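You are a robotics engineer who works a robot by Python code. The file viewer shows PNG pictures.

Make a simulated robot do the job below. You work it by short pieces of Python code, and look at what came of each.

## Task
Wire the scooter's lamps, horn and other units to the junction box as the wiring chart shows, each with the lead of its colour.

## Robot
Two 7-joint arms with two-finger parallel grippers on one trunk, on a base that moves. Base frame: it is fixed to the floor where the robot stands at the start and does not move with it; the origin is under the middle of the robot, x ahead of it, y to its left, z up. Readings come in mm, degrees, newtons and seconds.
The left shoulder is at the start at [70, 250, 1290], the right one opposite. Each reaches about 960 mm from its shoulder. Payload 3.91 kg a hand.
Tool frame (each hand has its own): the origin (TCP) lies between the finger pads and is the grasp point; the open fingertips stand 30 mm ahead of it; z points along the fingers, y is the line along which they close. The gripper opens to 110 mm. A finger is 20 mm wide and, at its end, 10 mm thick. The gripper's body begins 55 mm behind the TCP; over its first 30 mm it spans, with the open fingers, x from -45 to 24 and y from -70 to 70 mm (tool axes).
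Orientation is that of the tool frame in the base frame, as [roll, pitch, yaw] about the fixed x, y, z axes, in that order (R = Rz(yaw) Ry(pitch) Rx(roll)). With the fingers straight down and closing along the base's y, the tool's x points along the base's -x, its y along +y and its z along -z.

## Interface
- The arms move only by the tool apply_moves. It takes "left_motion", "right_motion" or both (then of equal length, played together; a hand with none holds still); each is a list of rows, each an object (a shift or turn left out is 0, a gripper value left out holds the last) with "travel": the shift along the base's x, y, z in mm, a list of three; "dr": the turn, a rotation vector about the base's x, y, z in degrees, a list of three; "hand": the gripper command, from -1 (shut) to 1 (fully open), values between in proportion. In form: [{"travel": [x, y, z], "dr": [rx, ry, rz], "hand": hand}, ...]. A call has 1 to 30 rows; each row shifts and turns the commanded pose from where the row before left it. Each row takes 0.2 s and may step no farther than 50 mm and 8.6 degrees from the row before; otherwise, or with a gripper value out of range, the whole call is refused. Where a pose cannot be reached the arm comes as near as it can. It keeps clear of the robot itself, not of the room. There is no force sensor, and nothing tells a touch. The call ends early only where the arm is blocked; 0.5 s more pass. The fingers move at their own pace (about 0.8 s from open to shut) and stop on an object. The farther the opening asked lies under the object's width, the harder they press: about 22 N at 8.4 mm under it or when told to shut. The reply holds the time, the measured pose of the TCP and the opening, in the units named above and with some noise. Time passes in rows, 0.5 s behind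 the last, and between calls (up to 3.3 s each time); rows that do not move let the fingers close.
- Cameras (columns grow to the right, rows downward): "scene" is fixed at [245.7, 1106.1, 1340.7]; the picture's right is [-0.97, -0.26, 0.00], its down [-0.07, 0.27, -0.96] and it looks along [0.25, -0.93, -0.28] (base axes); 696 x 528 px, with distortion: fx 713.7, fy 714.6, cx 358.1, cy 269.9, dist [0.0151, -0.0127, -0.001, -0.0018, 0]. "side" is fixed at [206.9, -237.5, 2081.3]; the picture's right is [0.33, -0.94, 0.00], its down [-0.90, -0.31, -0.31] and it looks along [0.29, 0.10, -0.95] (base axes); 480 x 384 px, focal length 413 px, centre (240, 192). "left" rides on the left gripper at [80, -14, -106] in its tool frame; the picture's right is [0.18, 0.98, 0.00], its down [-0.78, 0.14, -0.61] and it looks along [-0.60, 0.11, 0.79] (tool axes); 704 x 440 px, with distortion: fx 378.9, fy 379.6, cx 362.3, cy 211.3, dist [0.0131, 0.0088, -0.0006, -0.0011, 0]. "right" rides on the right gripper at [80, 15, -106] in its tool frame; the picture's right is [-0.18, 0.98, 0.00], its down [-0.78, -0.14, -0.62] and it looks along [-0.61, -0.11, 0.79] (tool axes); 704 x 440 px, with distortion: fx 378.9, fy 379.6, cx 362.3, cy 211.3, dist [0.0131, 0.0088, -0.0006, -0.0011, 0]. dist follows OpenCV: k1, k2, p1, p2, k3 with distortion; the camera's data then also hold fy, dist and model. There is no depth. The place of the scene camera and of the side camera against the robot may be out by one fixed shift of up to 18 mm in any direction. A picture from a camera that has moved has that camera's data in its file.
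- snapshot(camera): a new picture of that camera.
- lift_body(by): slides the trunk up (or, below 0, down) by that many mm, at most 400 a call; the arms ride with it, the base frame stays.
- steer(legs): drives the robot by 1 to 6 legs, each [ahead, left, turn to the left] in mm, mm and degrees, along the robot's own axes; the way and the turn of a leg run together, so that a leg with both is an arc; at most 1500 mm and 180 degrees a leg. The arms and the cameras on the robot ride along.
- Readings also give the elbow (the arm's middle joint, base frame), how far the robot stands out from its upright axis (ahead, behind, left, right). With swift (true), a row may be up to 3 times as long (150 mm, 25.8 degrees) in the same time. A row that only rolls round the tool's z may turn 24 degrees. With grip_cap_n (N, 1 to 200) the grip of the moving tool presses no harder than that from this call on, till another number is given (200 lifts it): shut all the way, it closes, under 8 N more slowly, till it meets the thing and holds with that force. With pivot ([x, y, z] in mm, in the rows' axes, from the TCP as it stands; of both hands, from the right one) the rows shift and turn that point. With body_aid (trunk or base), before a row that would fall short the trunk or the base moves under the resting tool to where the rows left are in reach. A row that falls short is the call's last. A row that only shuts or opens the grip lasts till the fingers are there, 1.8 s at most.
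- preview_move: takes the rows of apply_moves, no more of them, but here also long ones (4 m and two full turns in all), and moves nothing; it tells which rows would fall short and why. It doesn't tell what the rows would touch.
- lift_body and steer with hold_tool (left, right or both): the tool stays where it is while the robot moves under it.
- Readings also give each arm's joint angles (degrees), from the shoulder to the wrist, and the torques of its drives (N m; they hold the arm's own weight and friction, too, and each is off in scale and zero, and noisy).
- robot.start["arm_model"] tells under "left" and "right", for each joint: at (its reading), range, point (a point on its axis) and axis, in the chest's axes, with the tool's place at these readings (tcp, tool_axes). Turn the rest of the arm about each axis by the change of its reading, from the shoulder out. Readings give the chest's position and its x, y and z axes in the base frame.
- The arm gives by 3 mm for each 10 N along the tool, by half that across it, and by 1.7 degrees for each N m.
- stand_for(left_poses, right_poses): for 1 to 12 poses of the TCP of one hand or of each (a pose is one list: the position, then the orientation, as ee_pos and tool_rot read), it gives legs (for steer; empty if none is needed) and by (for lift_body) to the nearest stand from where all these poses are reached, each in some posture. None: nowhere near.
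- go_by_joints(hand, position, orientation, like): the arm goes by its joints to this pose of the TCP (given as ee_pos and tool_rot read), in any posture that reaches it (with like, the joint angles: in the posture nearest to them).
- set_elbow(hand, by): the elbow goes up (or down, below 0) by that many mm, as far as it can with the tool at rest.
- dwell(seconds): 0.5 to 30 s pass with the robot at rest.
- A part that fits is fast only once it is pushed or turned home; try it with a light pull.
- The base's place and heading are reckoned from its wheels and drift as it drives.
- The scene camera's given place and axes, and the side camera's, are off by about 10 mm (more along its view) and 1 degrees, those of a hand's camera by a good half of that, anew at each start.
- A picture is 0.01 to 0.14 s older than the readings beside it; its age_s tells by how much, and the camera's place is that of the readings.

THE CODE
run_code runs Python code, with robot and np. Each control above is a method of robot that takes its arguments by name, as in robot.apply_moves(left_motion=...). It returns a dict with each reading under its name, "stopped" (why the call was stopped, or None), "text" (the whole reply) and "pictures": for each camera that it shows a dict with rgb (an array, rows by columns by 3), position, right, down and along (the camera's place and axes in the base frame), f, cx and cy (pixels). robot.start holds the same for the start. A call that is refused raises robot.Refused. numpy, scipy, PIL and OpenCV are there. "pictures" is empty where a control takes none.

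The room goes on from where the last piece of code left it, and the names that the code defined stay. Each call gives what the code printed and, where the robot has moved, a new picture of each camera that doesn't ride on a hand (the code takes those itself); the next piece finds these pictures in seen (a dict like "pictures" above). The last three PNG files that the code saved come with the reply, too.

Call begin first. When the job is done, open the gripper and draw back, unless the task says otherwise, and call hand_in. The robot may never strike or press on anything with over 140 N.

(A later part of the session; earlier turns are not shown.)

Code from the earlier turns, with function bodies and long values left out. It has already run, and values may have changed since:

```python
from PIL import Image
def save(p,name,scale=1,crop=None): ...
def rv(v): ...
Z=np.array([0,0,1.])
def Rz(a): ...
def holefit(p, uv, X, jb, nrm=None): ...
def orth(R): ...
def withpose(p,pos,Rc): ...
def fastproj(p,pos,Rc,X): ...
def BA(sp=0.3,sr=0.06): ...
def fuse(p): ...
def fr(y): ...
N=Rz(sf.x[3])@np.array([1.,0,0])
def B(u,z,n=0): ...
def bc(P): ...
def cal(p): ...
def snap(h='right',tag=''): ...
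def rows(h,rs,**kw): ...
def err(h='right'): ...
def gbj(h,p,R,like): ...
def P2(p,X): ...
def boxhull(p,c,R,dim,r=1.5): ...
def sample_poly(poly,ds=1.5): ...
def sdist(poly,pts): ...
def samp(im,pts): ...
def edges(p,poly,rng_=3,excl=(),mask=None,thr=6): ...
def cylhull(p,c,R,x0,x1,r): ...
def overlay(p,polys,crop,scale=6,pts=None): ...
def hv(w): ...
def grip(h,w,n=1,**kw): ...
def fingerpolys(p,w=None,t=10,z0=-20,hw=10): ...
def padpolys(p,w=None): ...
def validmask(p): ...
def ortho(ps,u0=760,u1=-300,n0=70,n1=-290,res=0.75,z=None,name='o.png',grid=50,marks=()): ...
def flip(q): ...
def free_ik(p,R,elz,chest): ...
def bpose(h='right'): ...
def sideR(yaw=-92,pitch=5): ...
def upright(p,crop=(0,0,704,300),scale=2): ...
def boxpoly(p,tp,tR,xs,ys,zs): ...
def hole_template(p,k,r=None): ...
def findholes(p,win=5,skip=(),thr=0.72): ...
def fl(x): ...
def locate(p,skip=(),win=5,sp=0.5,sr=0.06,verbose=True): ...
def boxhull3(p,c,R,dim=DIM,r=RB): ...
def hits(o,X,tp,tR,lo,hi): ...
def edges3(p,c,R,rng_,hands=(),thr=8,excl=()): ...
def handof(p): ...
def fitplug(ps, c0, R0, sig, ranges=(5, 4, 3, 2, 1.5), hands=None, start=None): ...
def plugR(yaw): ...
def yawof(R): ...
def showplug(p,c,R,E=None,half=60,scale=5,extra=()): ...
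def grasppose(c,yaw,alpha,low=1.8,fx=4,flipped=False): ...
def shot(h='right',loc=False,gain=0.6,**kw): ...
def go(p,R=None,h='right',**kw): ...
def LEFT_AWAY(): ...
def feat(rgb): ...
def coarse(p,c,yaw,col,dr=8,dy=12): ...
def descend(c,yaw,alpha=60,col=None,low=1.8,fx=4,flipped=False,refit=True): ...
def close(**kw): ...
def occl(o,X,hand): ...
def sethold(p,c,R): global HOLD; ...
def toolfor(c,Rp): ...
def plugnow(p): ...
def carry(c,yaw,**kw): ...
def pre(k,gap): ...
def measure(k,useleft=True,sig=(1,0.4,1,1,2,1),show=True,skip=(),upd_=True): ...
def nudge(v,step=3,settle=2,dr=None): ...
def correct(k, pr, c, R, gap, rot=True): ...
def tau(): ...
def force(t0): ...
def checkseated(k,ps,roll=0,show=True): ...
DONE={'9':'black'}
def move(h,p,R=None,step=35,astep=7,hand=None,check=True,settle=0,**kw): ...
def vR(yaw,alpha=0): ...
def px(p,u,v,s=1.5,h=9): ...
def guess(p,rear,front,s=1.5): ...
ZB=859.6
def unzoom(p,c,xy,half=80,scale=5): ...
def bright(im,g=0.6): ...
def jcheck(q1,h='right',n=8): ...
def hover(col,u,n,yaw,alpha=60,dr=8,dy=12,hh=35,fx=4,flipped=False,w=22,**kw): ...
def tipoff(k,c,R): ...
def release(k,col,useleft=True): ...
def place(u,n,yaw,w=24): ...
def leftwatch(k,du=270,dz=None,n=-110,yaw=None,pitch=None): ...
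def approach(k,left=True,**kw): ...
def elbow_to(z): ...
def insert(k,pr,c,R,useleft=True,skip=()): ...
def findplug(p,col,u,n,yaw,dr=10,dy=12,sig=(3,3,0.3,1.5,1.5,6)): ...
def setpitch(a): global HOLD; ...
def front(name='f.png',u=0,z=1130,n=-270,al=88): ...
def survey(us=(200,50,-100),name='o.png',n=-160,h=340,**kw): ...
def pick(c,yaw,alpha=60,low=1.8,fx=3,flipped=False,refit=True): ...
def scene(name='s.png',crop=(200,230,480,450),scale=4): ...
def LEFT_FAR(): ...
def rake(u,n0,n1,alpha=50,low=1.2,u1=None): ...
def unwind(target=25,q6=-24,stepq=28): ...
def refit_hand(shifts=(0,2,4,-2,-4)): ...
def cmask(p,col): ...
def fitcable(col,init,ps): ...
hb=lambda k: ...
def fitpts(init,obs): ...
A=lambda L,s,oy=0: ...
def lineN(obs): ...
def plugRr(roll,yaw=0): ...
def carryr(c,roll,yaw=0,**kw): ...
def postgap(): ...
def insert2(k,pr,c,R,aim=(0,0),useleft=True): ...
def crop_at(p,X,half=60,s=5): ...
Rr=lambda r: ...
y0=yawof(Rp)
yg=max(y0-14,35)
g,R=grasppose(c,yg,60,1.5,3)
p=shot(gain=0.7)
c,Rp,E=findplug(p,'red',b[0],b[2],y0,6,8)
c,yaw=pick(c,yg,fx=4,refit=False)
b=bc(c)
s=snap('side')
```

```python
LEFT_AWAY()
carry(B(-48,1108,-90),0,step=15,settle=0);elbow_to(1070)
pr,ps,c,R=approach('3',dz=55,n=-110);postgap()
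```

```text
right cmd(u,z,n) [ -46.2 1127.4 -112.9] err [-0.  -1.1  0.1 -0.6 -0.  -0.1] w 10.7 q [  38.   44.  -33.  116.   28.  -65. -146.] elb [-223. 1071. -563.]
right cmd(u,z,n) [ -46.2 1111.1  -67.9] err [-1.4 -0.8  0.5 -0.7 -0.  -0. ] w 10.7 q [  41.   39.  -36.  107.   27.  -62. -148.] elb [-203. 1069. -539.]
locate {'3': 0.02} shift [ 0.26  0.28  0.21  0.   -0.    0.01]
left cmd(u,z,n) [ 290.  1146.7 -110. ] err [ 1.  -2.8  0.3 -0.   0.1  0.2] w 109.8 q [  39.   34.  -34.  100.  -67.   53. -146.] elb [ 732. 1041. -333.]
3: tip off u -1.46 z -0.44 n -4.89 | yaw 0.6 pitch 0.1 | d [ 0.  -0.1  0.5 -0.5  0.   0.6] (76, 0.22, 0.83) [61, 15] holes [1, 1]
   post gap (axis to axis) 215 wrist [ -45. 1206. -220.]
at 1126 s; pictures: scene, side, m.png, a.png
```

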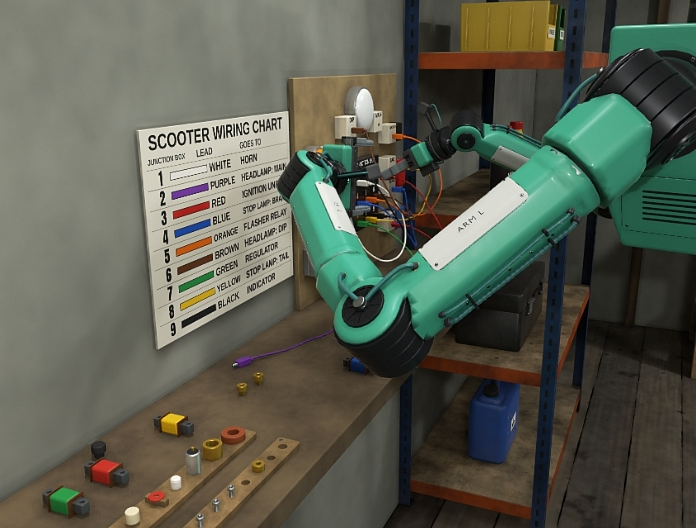

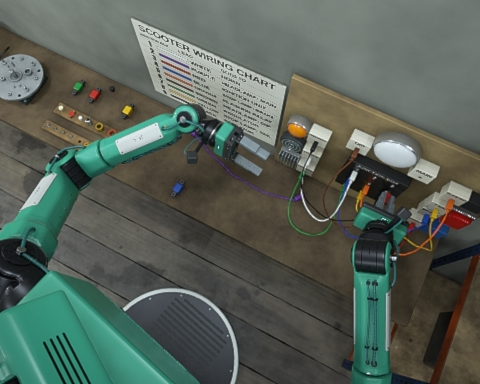

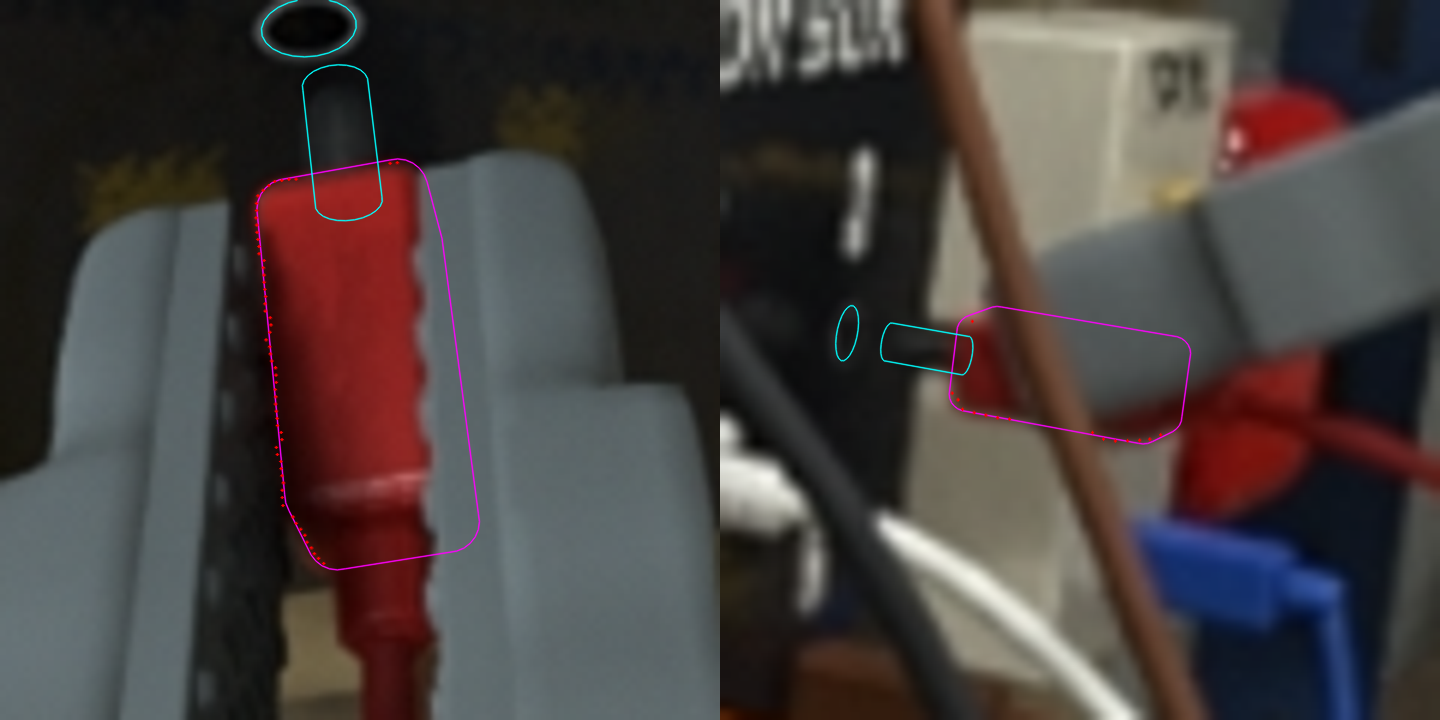

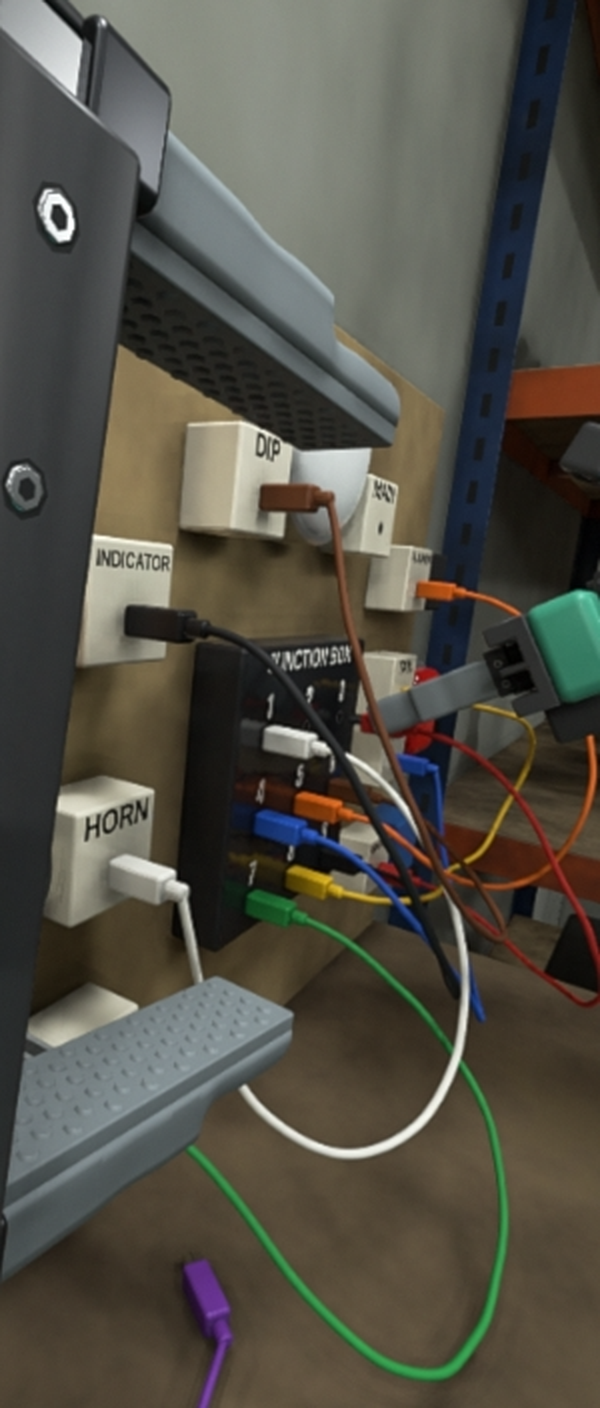

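```python
sethold(pr,c,R)
dep=insert2('3',pr,c,R);print('depth',dep)
Image.open('m.png').save('b.png')
if dep>8.8: release('3','red')
```

```text
hold [-4.51  0.73 29.45] pitch 60.3
3: tip off u 0.76 z 0.15 n -4.11 | yaw 0.6 pitch -0.1 | d [ 0.2 -0.1 -0.4 -0.6  0.   0.7] (78, 0.2, 0.9) [63, 15] holes [1, 1]
3: tip off u -0.07 z 0.02 n -3.83 | yaw 0.7 pitch 0.0 | d [ 0.3 -0.  -0.6 -0.5 -0.   0.7] (77, 0.19, 0.91) [62, 15] holes [1, 1]
3: tip off u -0.37 z 0.51 n 1.87 | yaw 0.6 pitch -0.2 | d [-0.4 -0.2  0.6 -0.4  0.   0.7] (73, 0.21, 0.85) [63, 10] holes [0, 1]
   F [0.3 0.7 3.7]
3: tip off u -0.01 z 0.13 n 9.68 | yaw 0.5 pitch -0.5 | d [-0.  -0.1 -0.1 -0.4  0.1  0.6] (76, 0.2, 0.84) [61, 15] holes [0, 1]
   F [-0.7  0.1 10.2]
move err right [ 3.6 -1.4 -0.8 -0.7 -0.3 -0.1]
3: tip off u -0.03 z 0.00 n 9.46 | yaw -0.8 pitch 0.2 | d [-0.4  0.2  0.2  0.3  0.1 -0.7] (71, 0.32, 0.8) [56, 15] holes [0, 1]
   pull F [ 0.4 -0.5 -6.9]
3: tip off u 0.30 z 0.02 n 9.65 | yaw 0.6 pitch -0.4 | d [ 0.  -0.  -0.2 -0.5  0.1  0.6] (78, 0.27, 0.82) [61, 17] holes [0, 1]
   F [-1.3  1.1  5.2]
depth 9.667148150497752
3 seat gap 0.66 d [-0.7  0.5  0.6 -1.8 -0.6  0.1] (134, 0.2, 0.87)
at 1137 s; pictures: scene, side, b.png, a.png, m.png
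```

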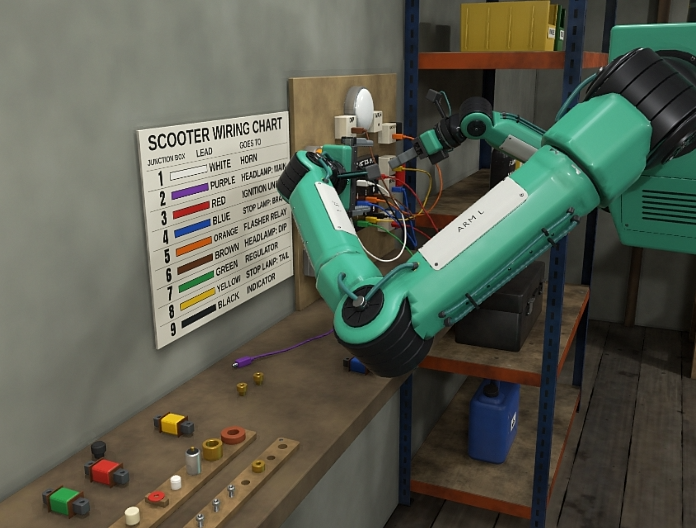

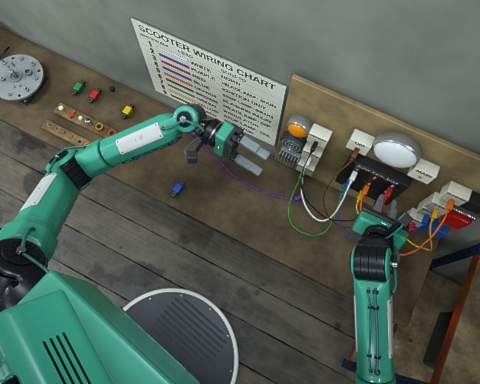

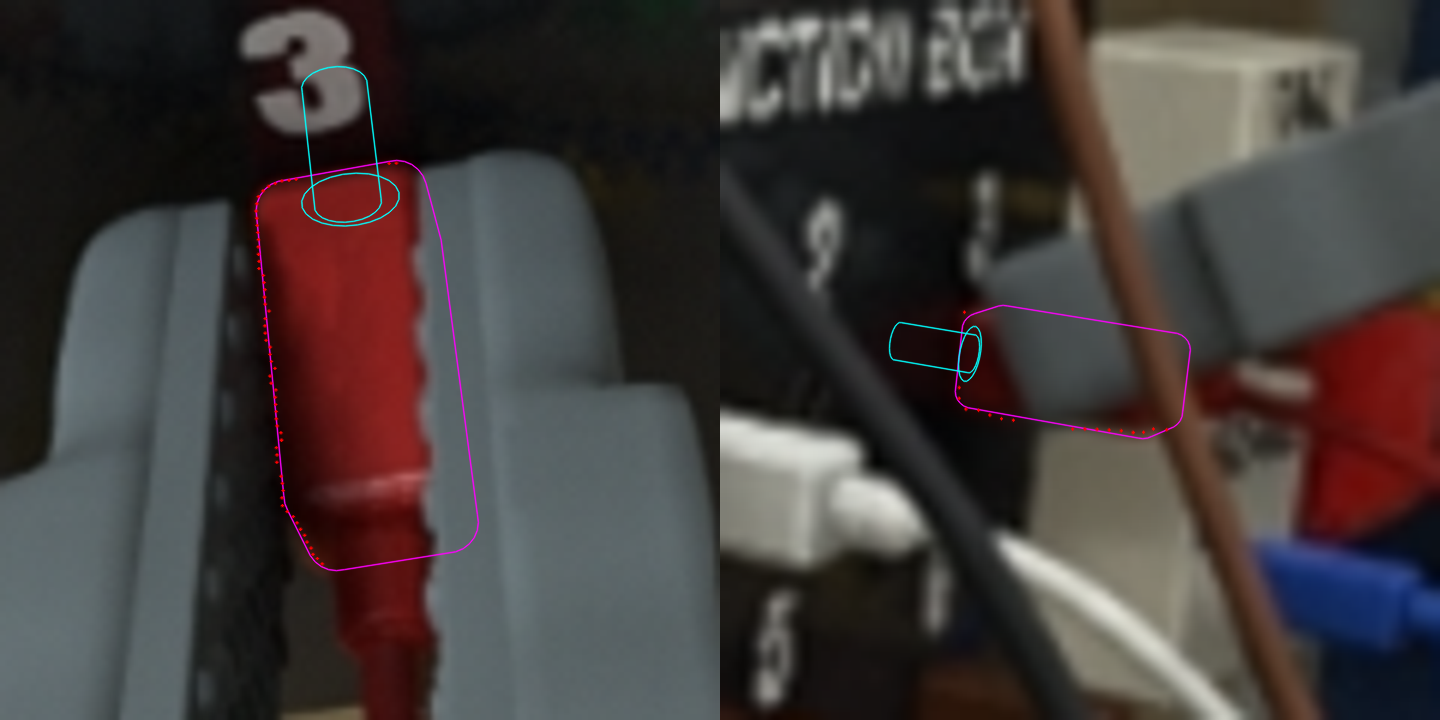

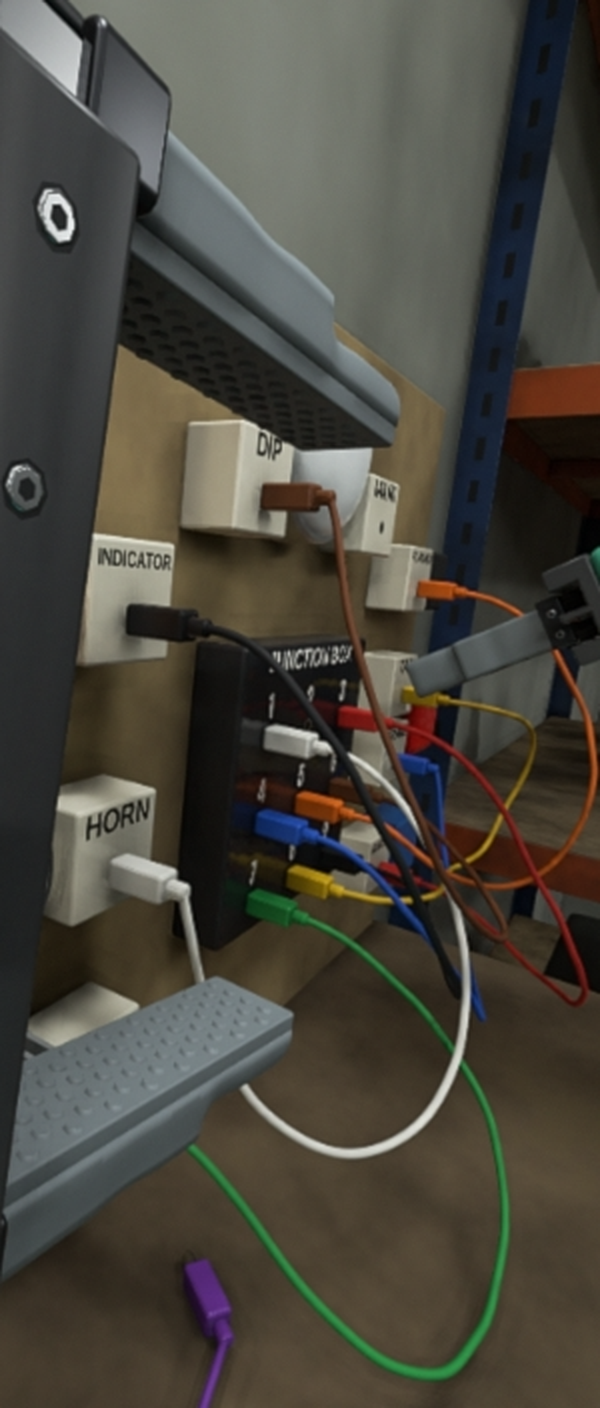

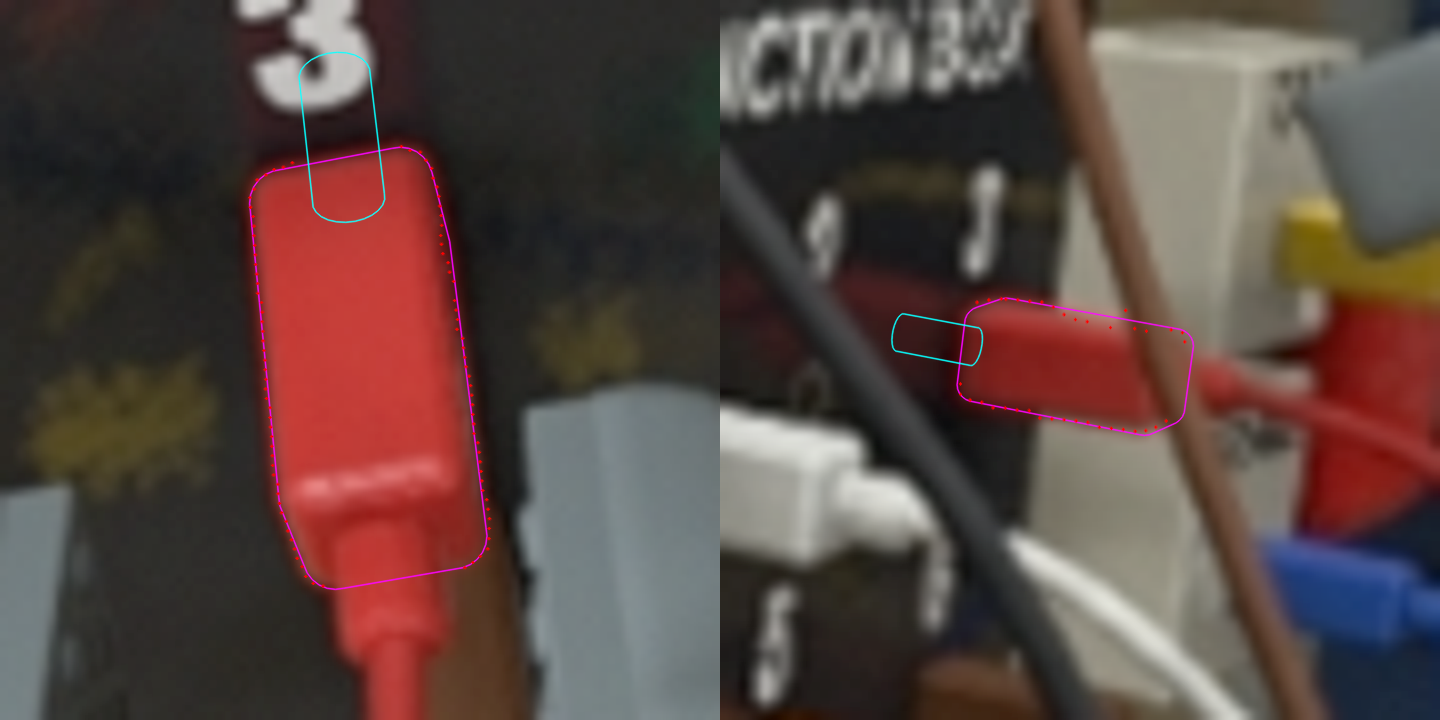

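```python
LEFT_AWAY();LEFT_FAR()
move('right',B(-40,1180,-180),vR(0,60),step=25,settle=0);bpose()
move('right',B(150,1140,-225),vR(0,58),step=30,settle=0)
move('right',B(420,1010,-150),vR(25,55),step=30,settle=1,hand=1);bpose();p=shot();ortho([p],u0=680,u1=250,n0=40,n1=-200,res=0.4)
```

```text
right cmd(u,z,n) [ -40. 1180. -180.] err [ 1.2 -0.4  0.3 -0.5 -0.   0. ] w 20.8 q [  38.   49.  -29.  128.   34.  -74. -142.] elb [-250. 1094. -590.]
right cmd(u,z,n) [ 420. 1010. -150.] err [-1.4 -1.9  1.3 -0.5 -0.4 -0.2] w 109.8 q [  42.    2.  -69.  101.    5.  -70. -137.] elb [  30.  999. -433.]
at 1146 s; pictures: scene, side, o.png
```

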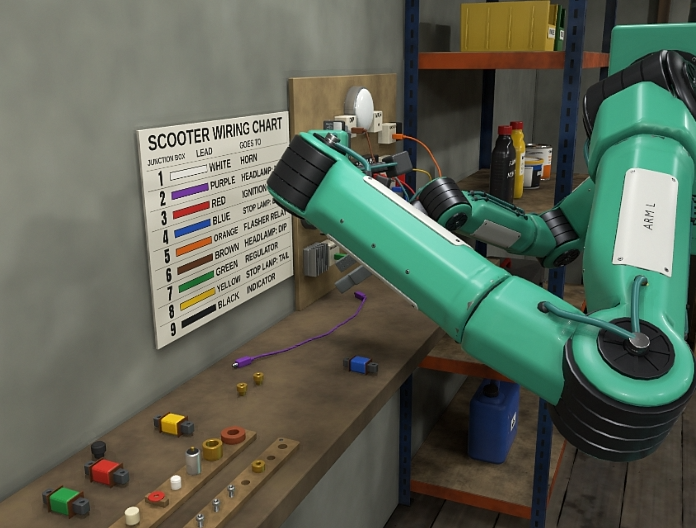

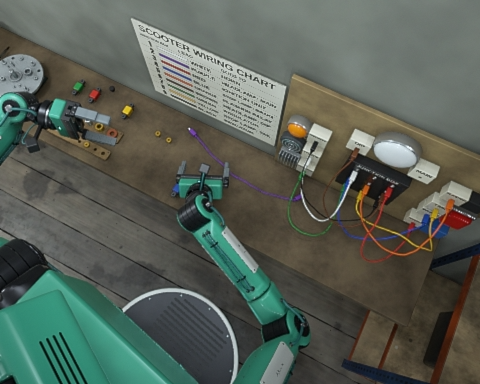

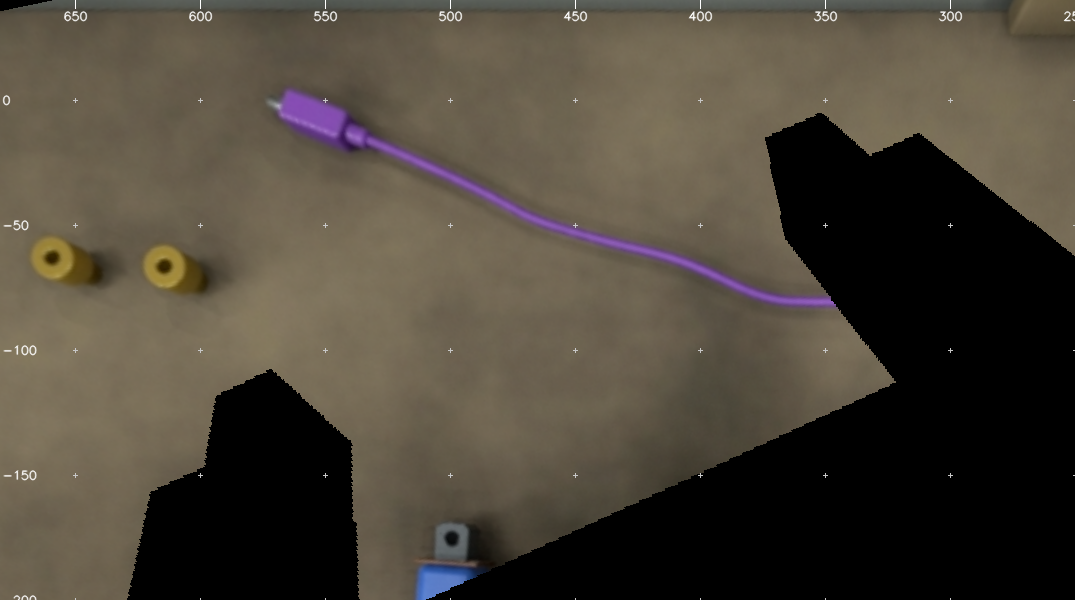

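```python
c,Rp,E=findplug(p,'purple',554,-7,66,8,12);b=bc(c);y0=yawof(Rp);yg=54
g,R=grasppose(c,yg,60,1.5,3);go(g+Z*35-15*(Rz(yg)@N),R,hand=hv(28),step=18,astep=5,settle=1);bpose()
p=shot(gain=0.7);c,Rp,E=findplug(p,'purple',b[0],b[2],y0,6,8);save(bright(showplug(p,c,Rp,E,half=110,scale=4),0.75),'b.png');scene()
```

```text
plug [552.  865.5  -8.4] yaw 68.3 d [-2.5 -0.  -0.1 -1.3  0.3  2.3] (54, 0.18, 0.93)
right cmd(u,z,n) [523.1 918.7 -30.6] err [ 0.1 -0.5 -1.8 -0.5 -0.3 -0.3] w 28.4 q [  70.  -13. -107.   53.   54.   -9. -152.] elb [ 108. 1154. -326.]
plug [551.2 865.5  -8.4] yaw 68.1 d [ 0.5 -0.2 -0.1 -0.3  0.7 -0.1] (92, 0.19, 0.86)
at 1150 s; pictures: scene, side, b.png, s.png
```

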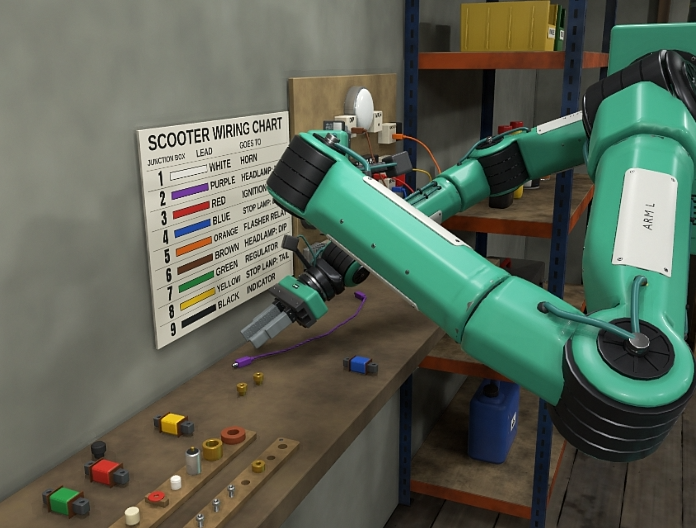

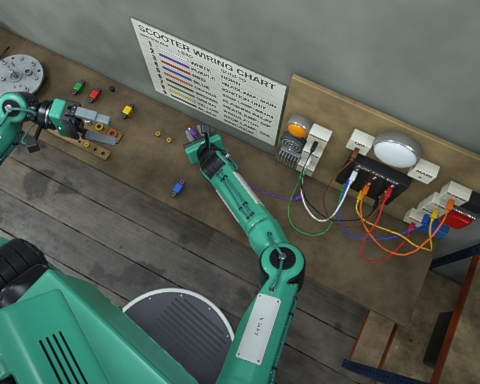

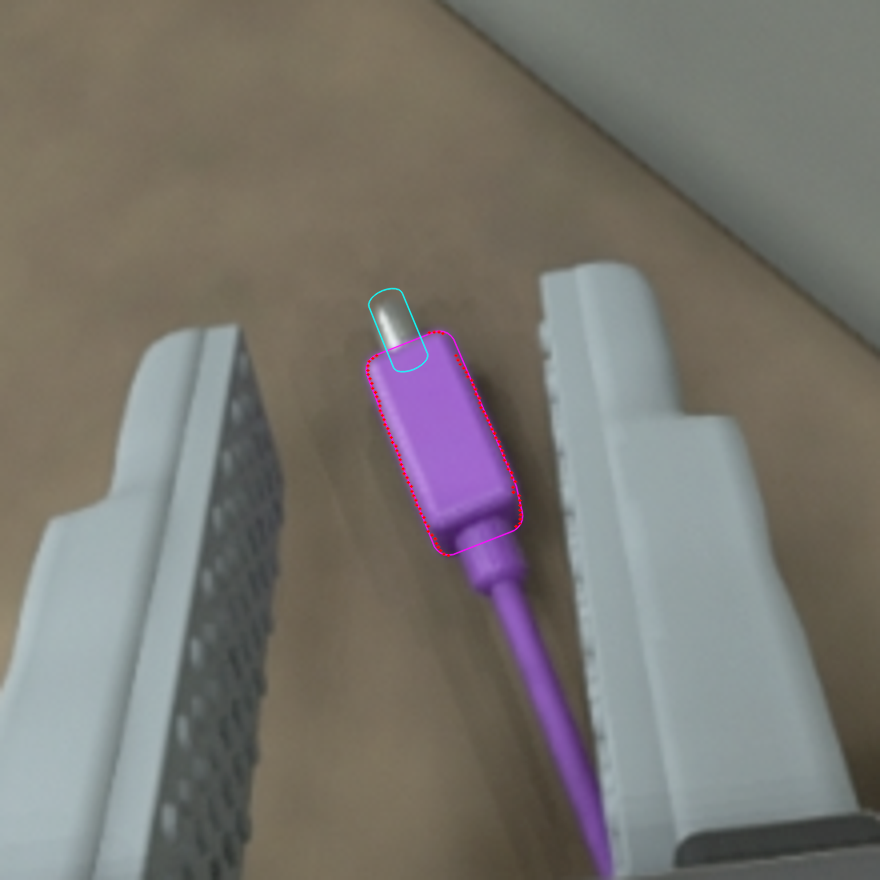

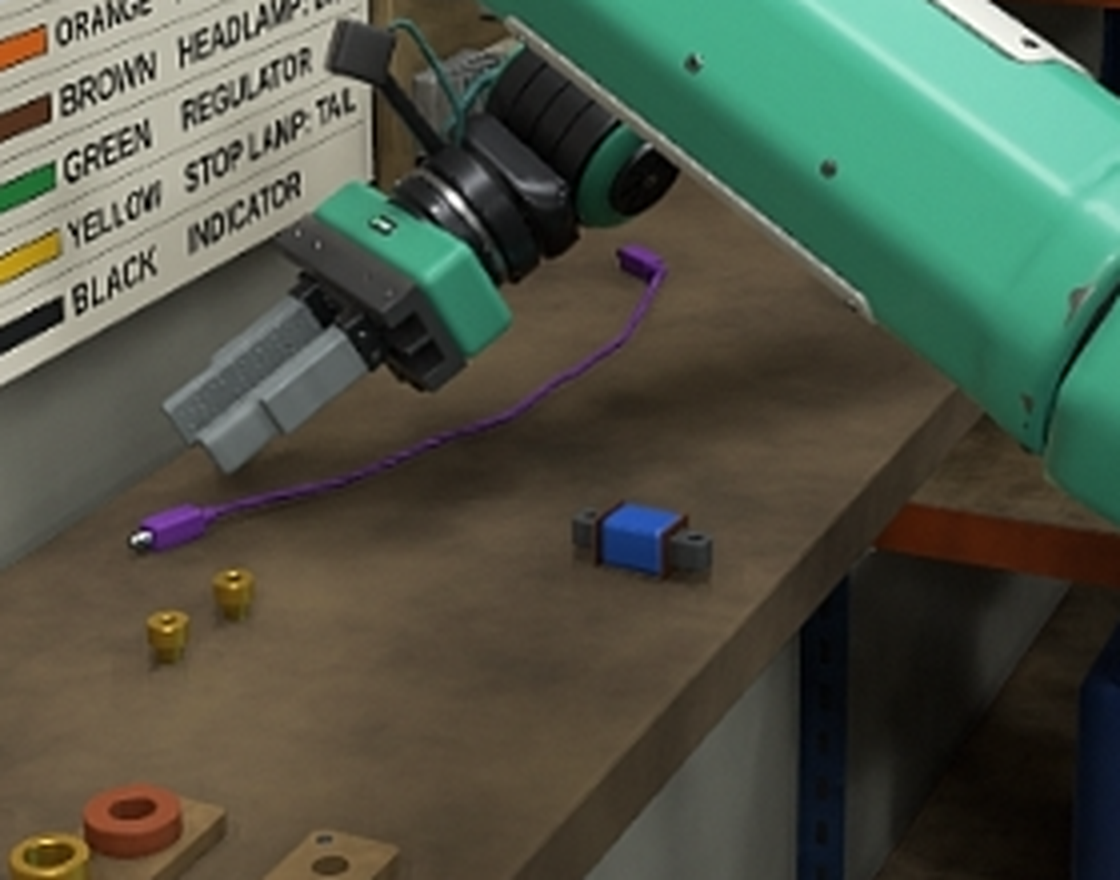

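```python
c,yaw=pick(c,yg,fx=3,refit=False)
b=bc(c);carry(B(b[0]-3,ZB+60,b[2]-20),50,step=12,astep=5,settle=0)
carry(B(510,1020,-80),42,step=18,astep=5,settle=0);bpose()
carry(B(465,1130,-120),35,step=18,astep=5,settle=0)
carry(B(430,1195,-150),22,step=15,astep=4,settle=1);elbow_to(1100)
s=snap('side');save(s,'a.png',4,(170,130,450,310));scene()
```

```text
at grasp: off [-0.9  0.5  2. ]
width 11.2
in hand [ 1.2  0.8  0.3  0.6 -0.2  0.4] (62, 0.26, 0.71)
hold [-5.81  0.31 31.57] pitch 59.7
right cmd(u,z,n) [ 495.9 1040.7  -98. ] err [-0.2 -0.8  0.2 -0.4 -0.2  0.3] w 11.1 q [  64.   -2.  -84.   86.   24.  -46. -134.] elb [  36. 1120. -342.]
right cmd(u,z,n) [ 423.1 1215.7 -172.3] err [ 0.5 -0.9  0.  -0.3 -0.3  0.1] w 11.1 q [  61.   -4.  -63.  111.   15.  -91. -131.] elb [  54. 1106. -349.]
at 1162 s; pictures: scene, side, b.png, a.png, s.png
```

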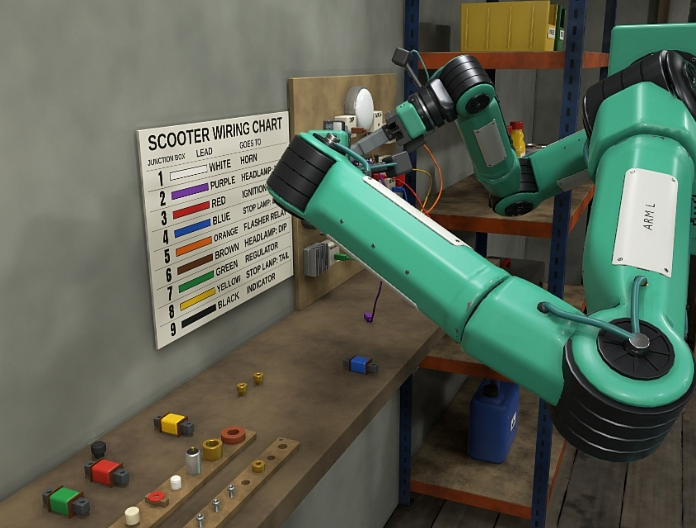

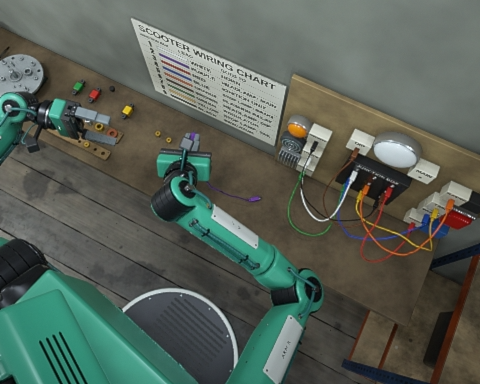

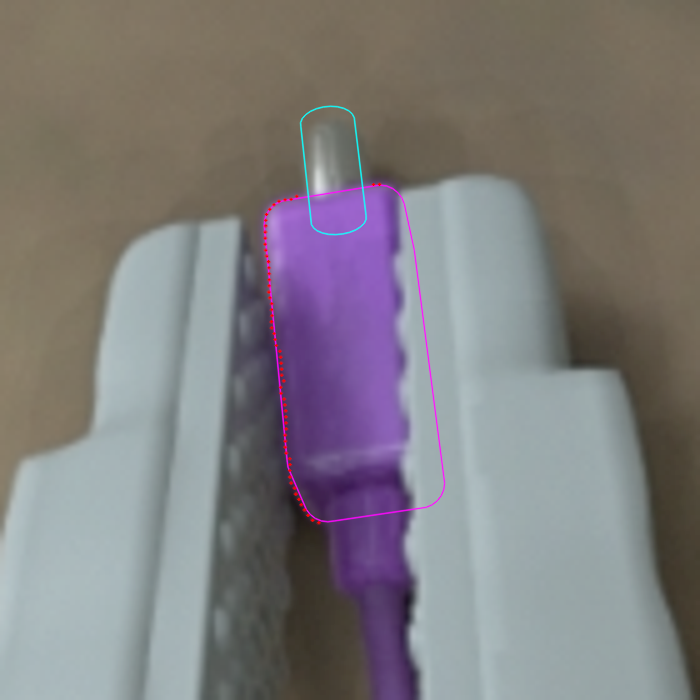

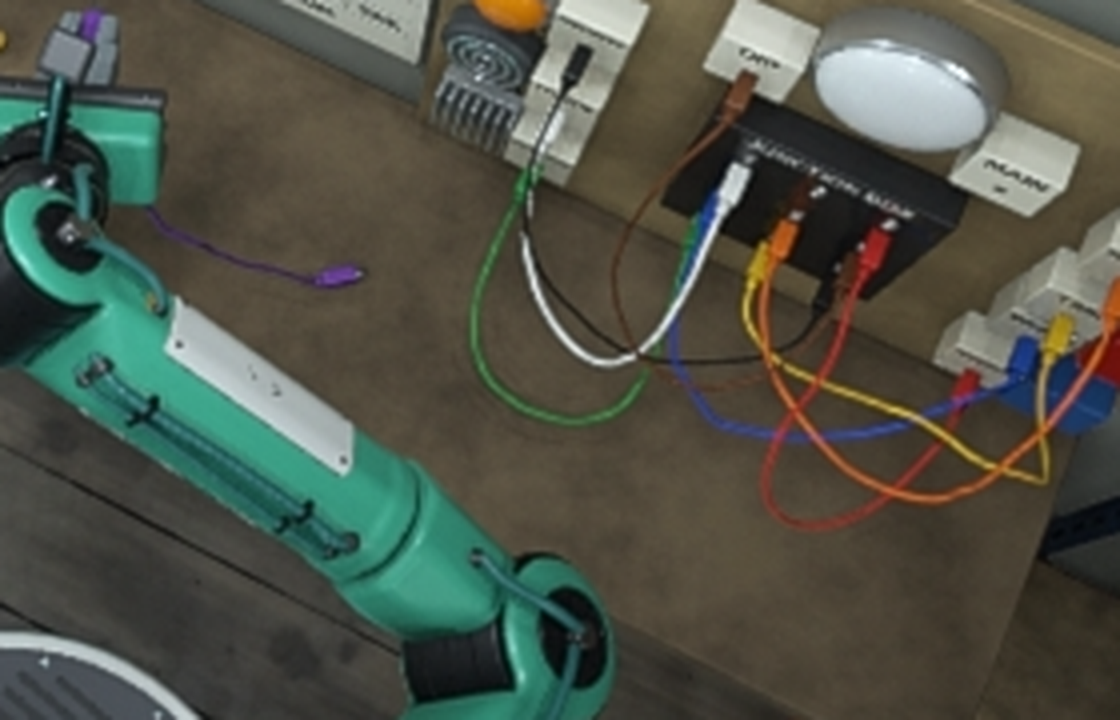

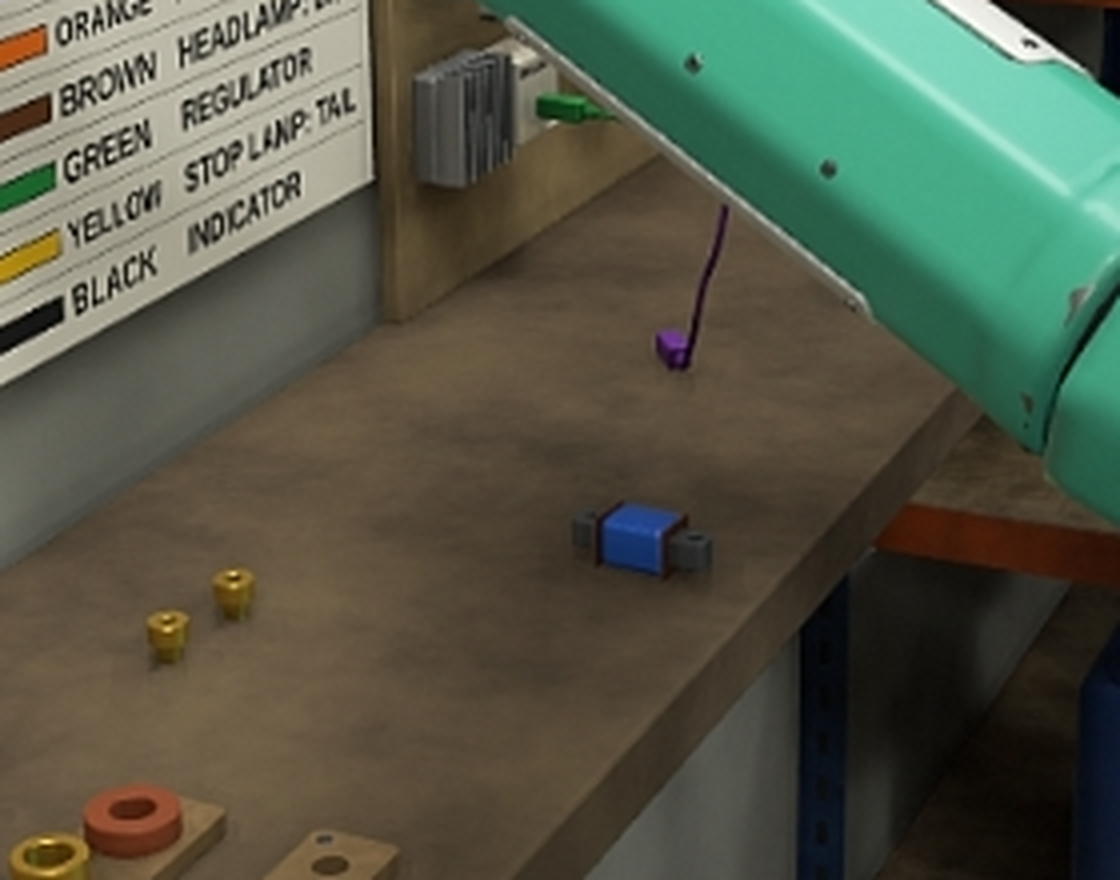

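```python
carry(B(400,1195,-200),12,step=15,astep=4,settle=0)
carry(B(300,1150,-200),5,step=20,astep=5,settle=0)
carry(B(170,1135,-195),0,step=20,astep=5,settle=1);elbow_to(1060)
refit_hand()
carry(B(0,1130,-165),0,step=20,astep=5,settle=1);elbow_to(1070)
LEFT_AWAY()
carry(B(0,1115,-95),0,step=15,settle=1)
p=shot(loc=True,skip=tuple(DONE));save(p,'c.png',1.6)
s=snap('side');save(s,'a.png',4,(200,130,480,340))
```

```text
right cmd(u,z,n) [ 172.3 1155.7 -218.8] err [-1.1 -0.6  2.  -0.6  0.2  0.1] w 11.1 q [  49.   26.  -57.  135.   10.  -99. -123.] elb [-138. 1062. -457.]
0 [-0.1  0.2  0.2  0.1 -0.5  0.9] (61, 0.23, 0.8)
2 [-2.   0.2  0.1  0.2 -0.5  0.9] (61, 0.21, 0.75)
4 [-4.   0.2  0.   0.2 -0.4  0.9] (61, 0.22, 0.85)
-2 [ 1.9  0.2  0.2  0.2 -0.5  0.9] (61, 0.23, 0.82)
-4 [-0.5  0.1  0.   0.  -0.2  0.2] (45, 0.35, 0.78)
hold [-5.77  0.39 31.55] pitch 59.3
right cmd(u,z,n) [   2.  1150.5 -188.6] err [ 0.9  0.4  2.7 -0.6 -0.3  0.2] w 11.1 q [  36.   45.  -34.  130.   26.  -76. -138.] elb [-228. 1069. -581.]
locate {'2': 0.04} shift [ 0.45 -0.63  0.49 -0.01 -0.02 -0.01]
at 1175 s; pictures: scene, side, b.png, c.png, a.png
```

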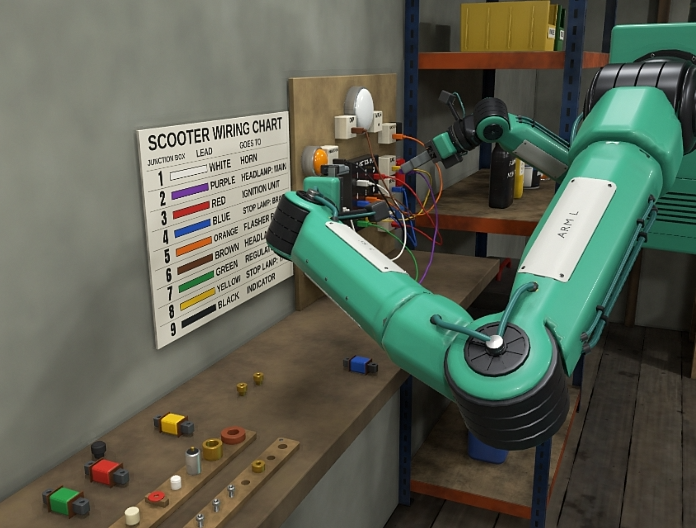

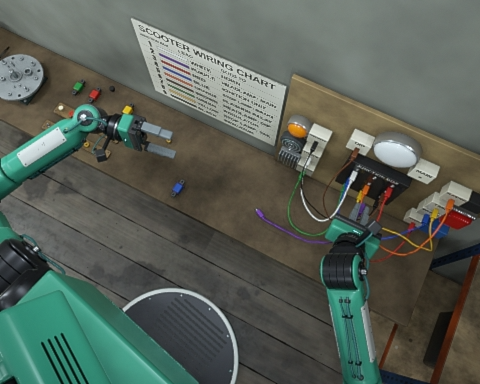

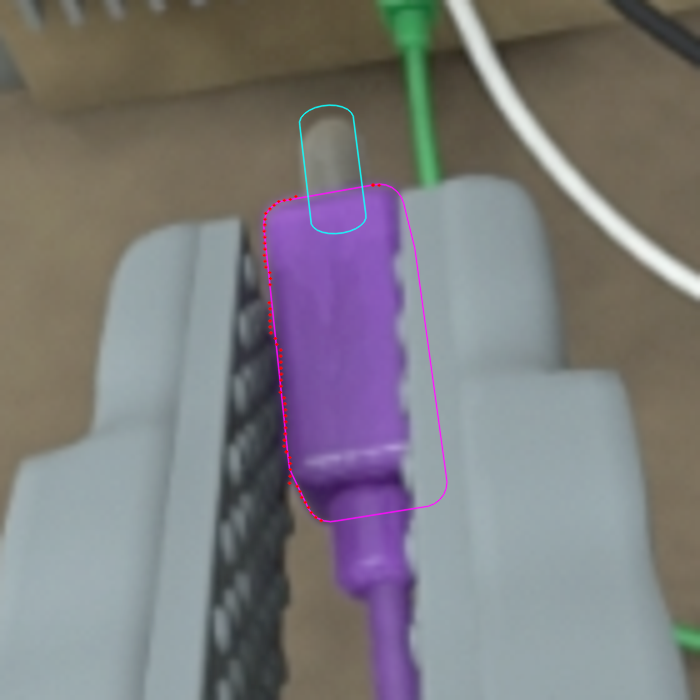

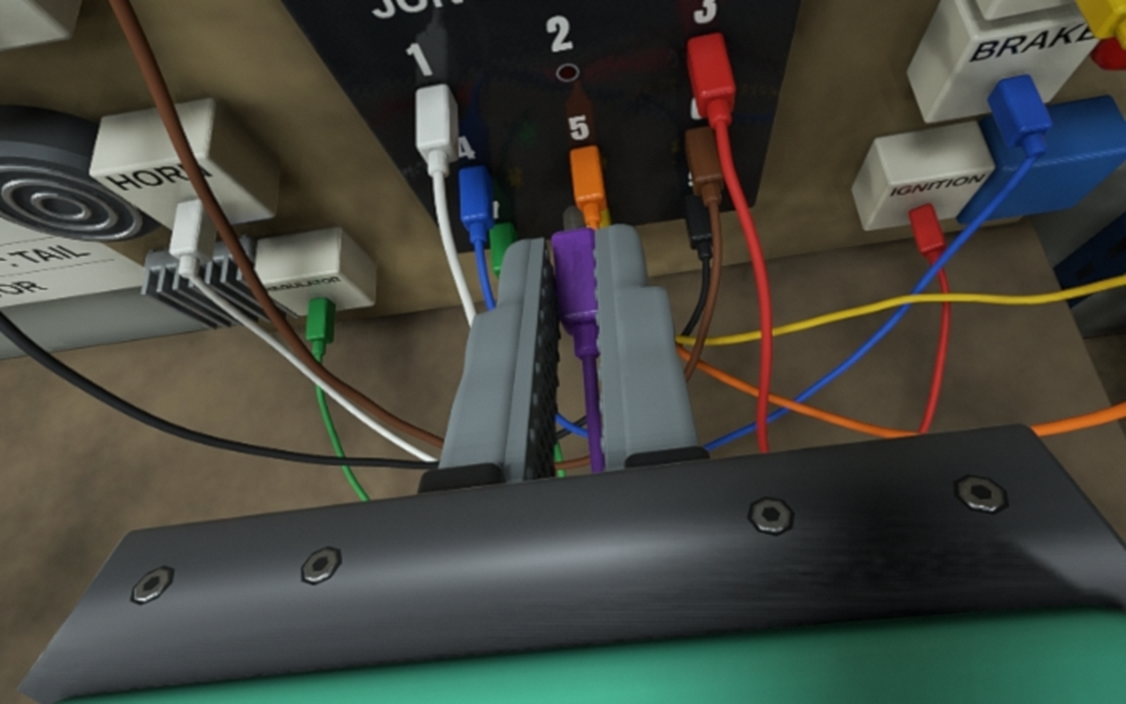

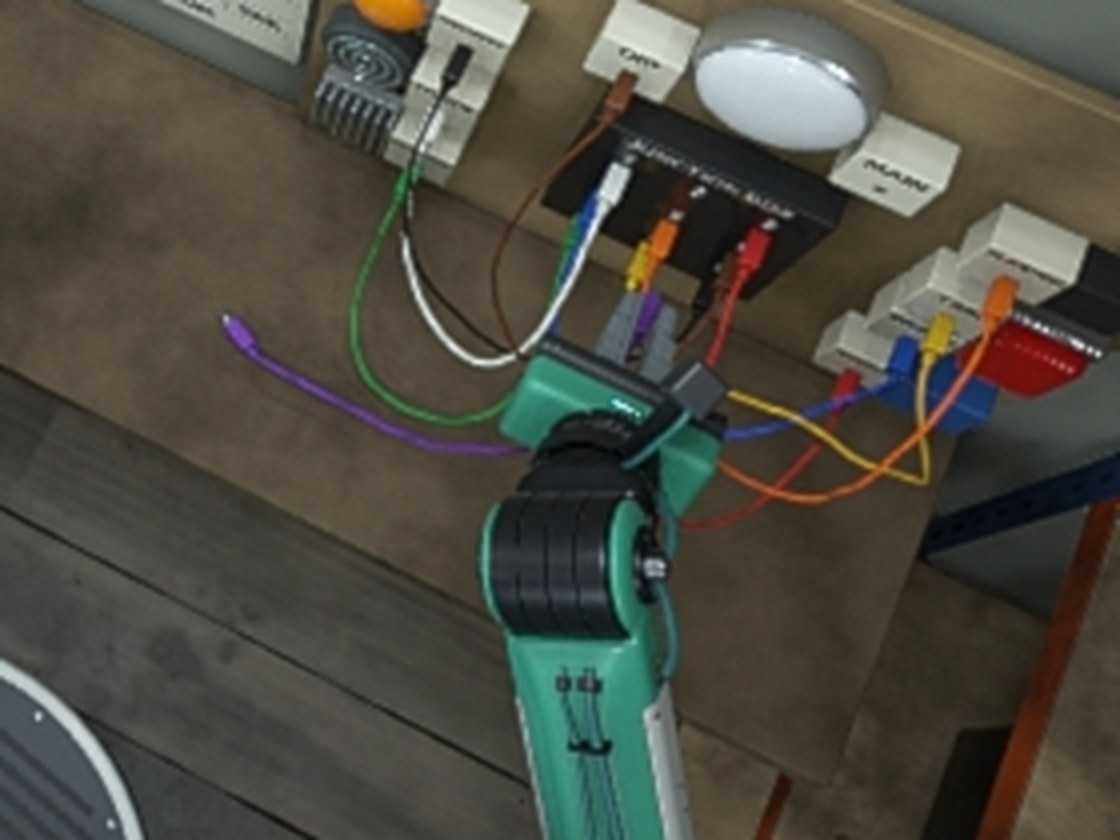

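```python
pr,ps,c,R=approach('2',dz=70,n=-100);postgap()
```

```text
right cmd(u,z,n) [   1.6 1111.6  -68.6] err [ 0.6 -0.9 -0.6 -0.6 -0.1  0.3] w 11.1 q [  43.   35.  -39.  109.   23.  -66. -145.] elb [-184. 1060. -519.]
locate {'2': 0.02} shift [ 0.5   0.05  0.39 -0.   -0.01  0.  ]
left cmd(u,z,n) [ 290.  1161.7 -100. ] err [ 0.3 -1.8  0.8 -0.1  0.1 -0.1] w 109.8 q [  42.   34.  -35.  100.  -69.   54. -142.] elb [ 727. 1050. -320.]
2: tip off u 0.23 z -0.07 n -6.72 | yaw 0.9 pitch 0.3 | d [-0.6 -0.1  1.1 -0.2 -0.1  0.9] (68, 0.27, 0.78) [56, 12] holes [1, 1]
   post gap (axis to axis) 224 wrist [   4. 1211. -220.]
at 1179 s; pictures: scene, side, m.png, a.png
```

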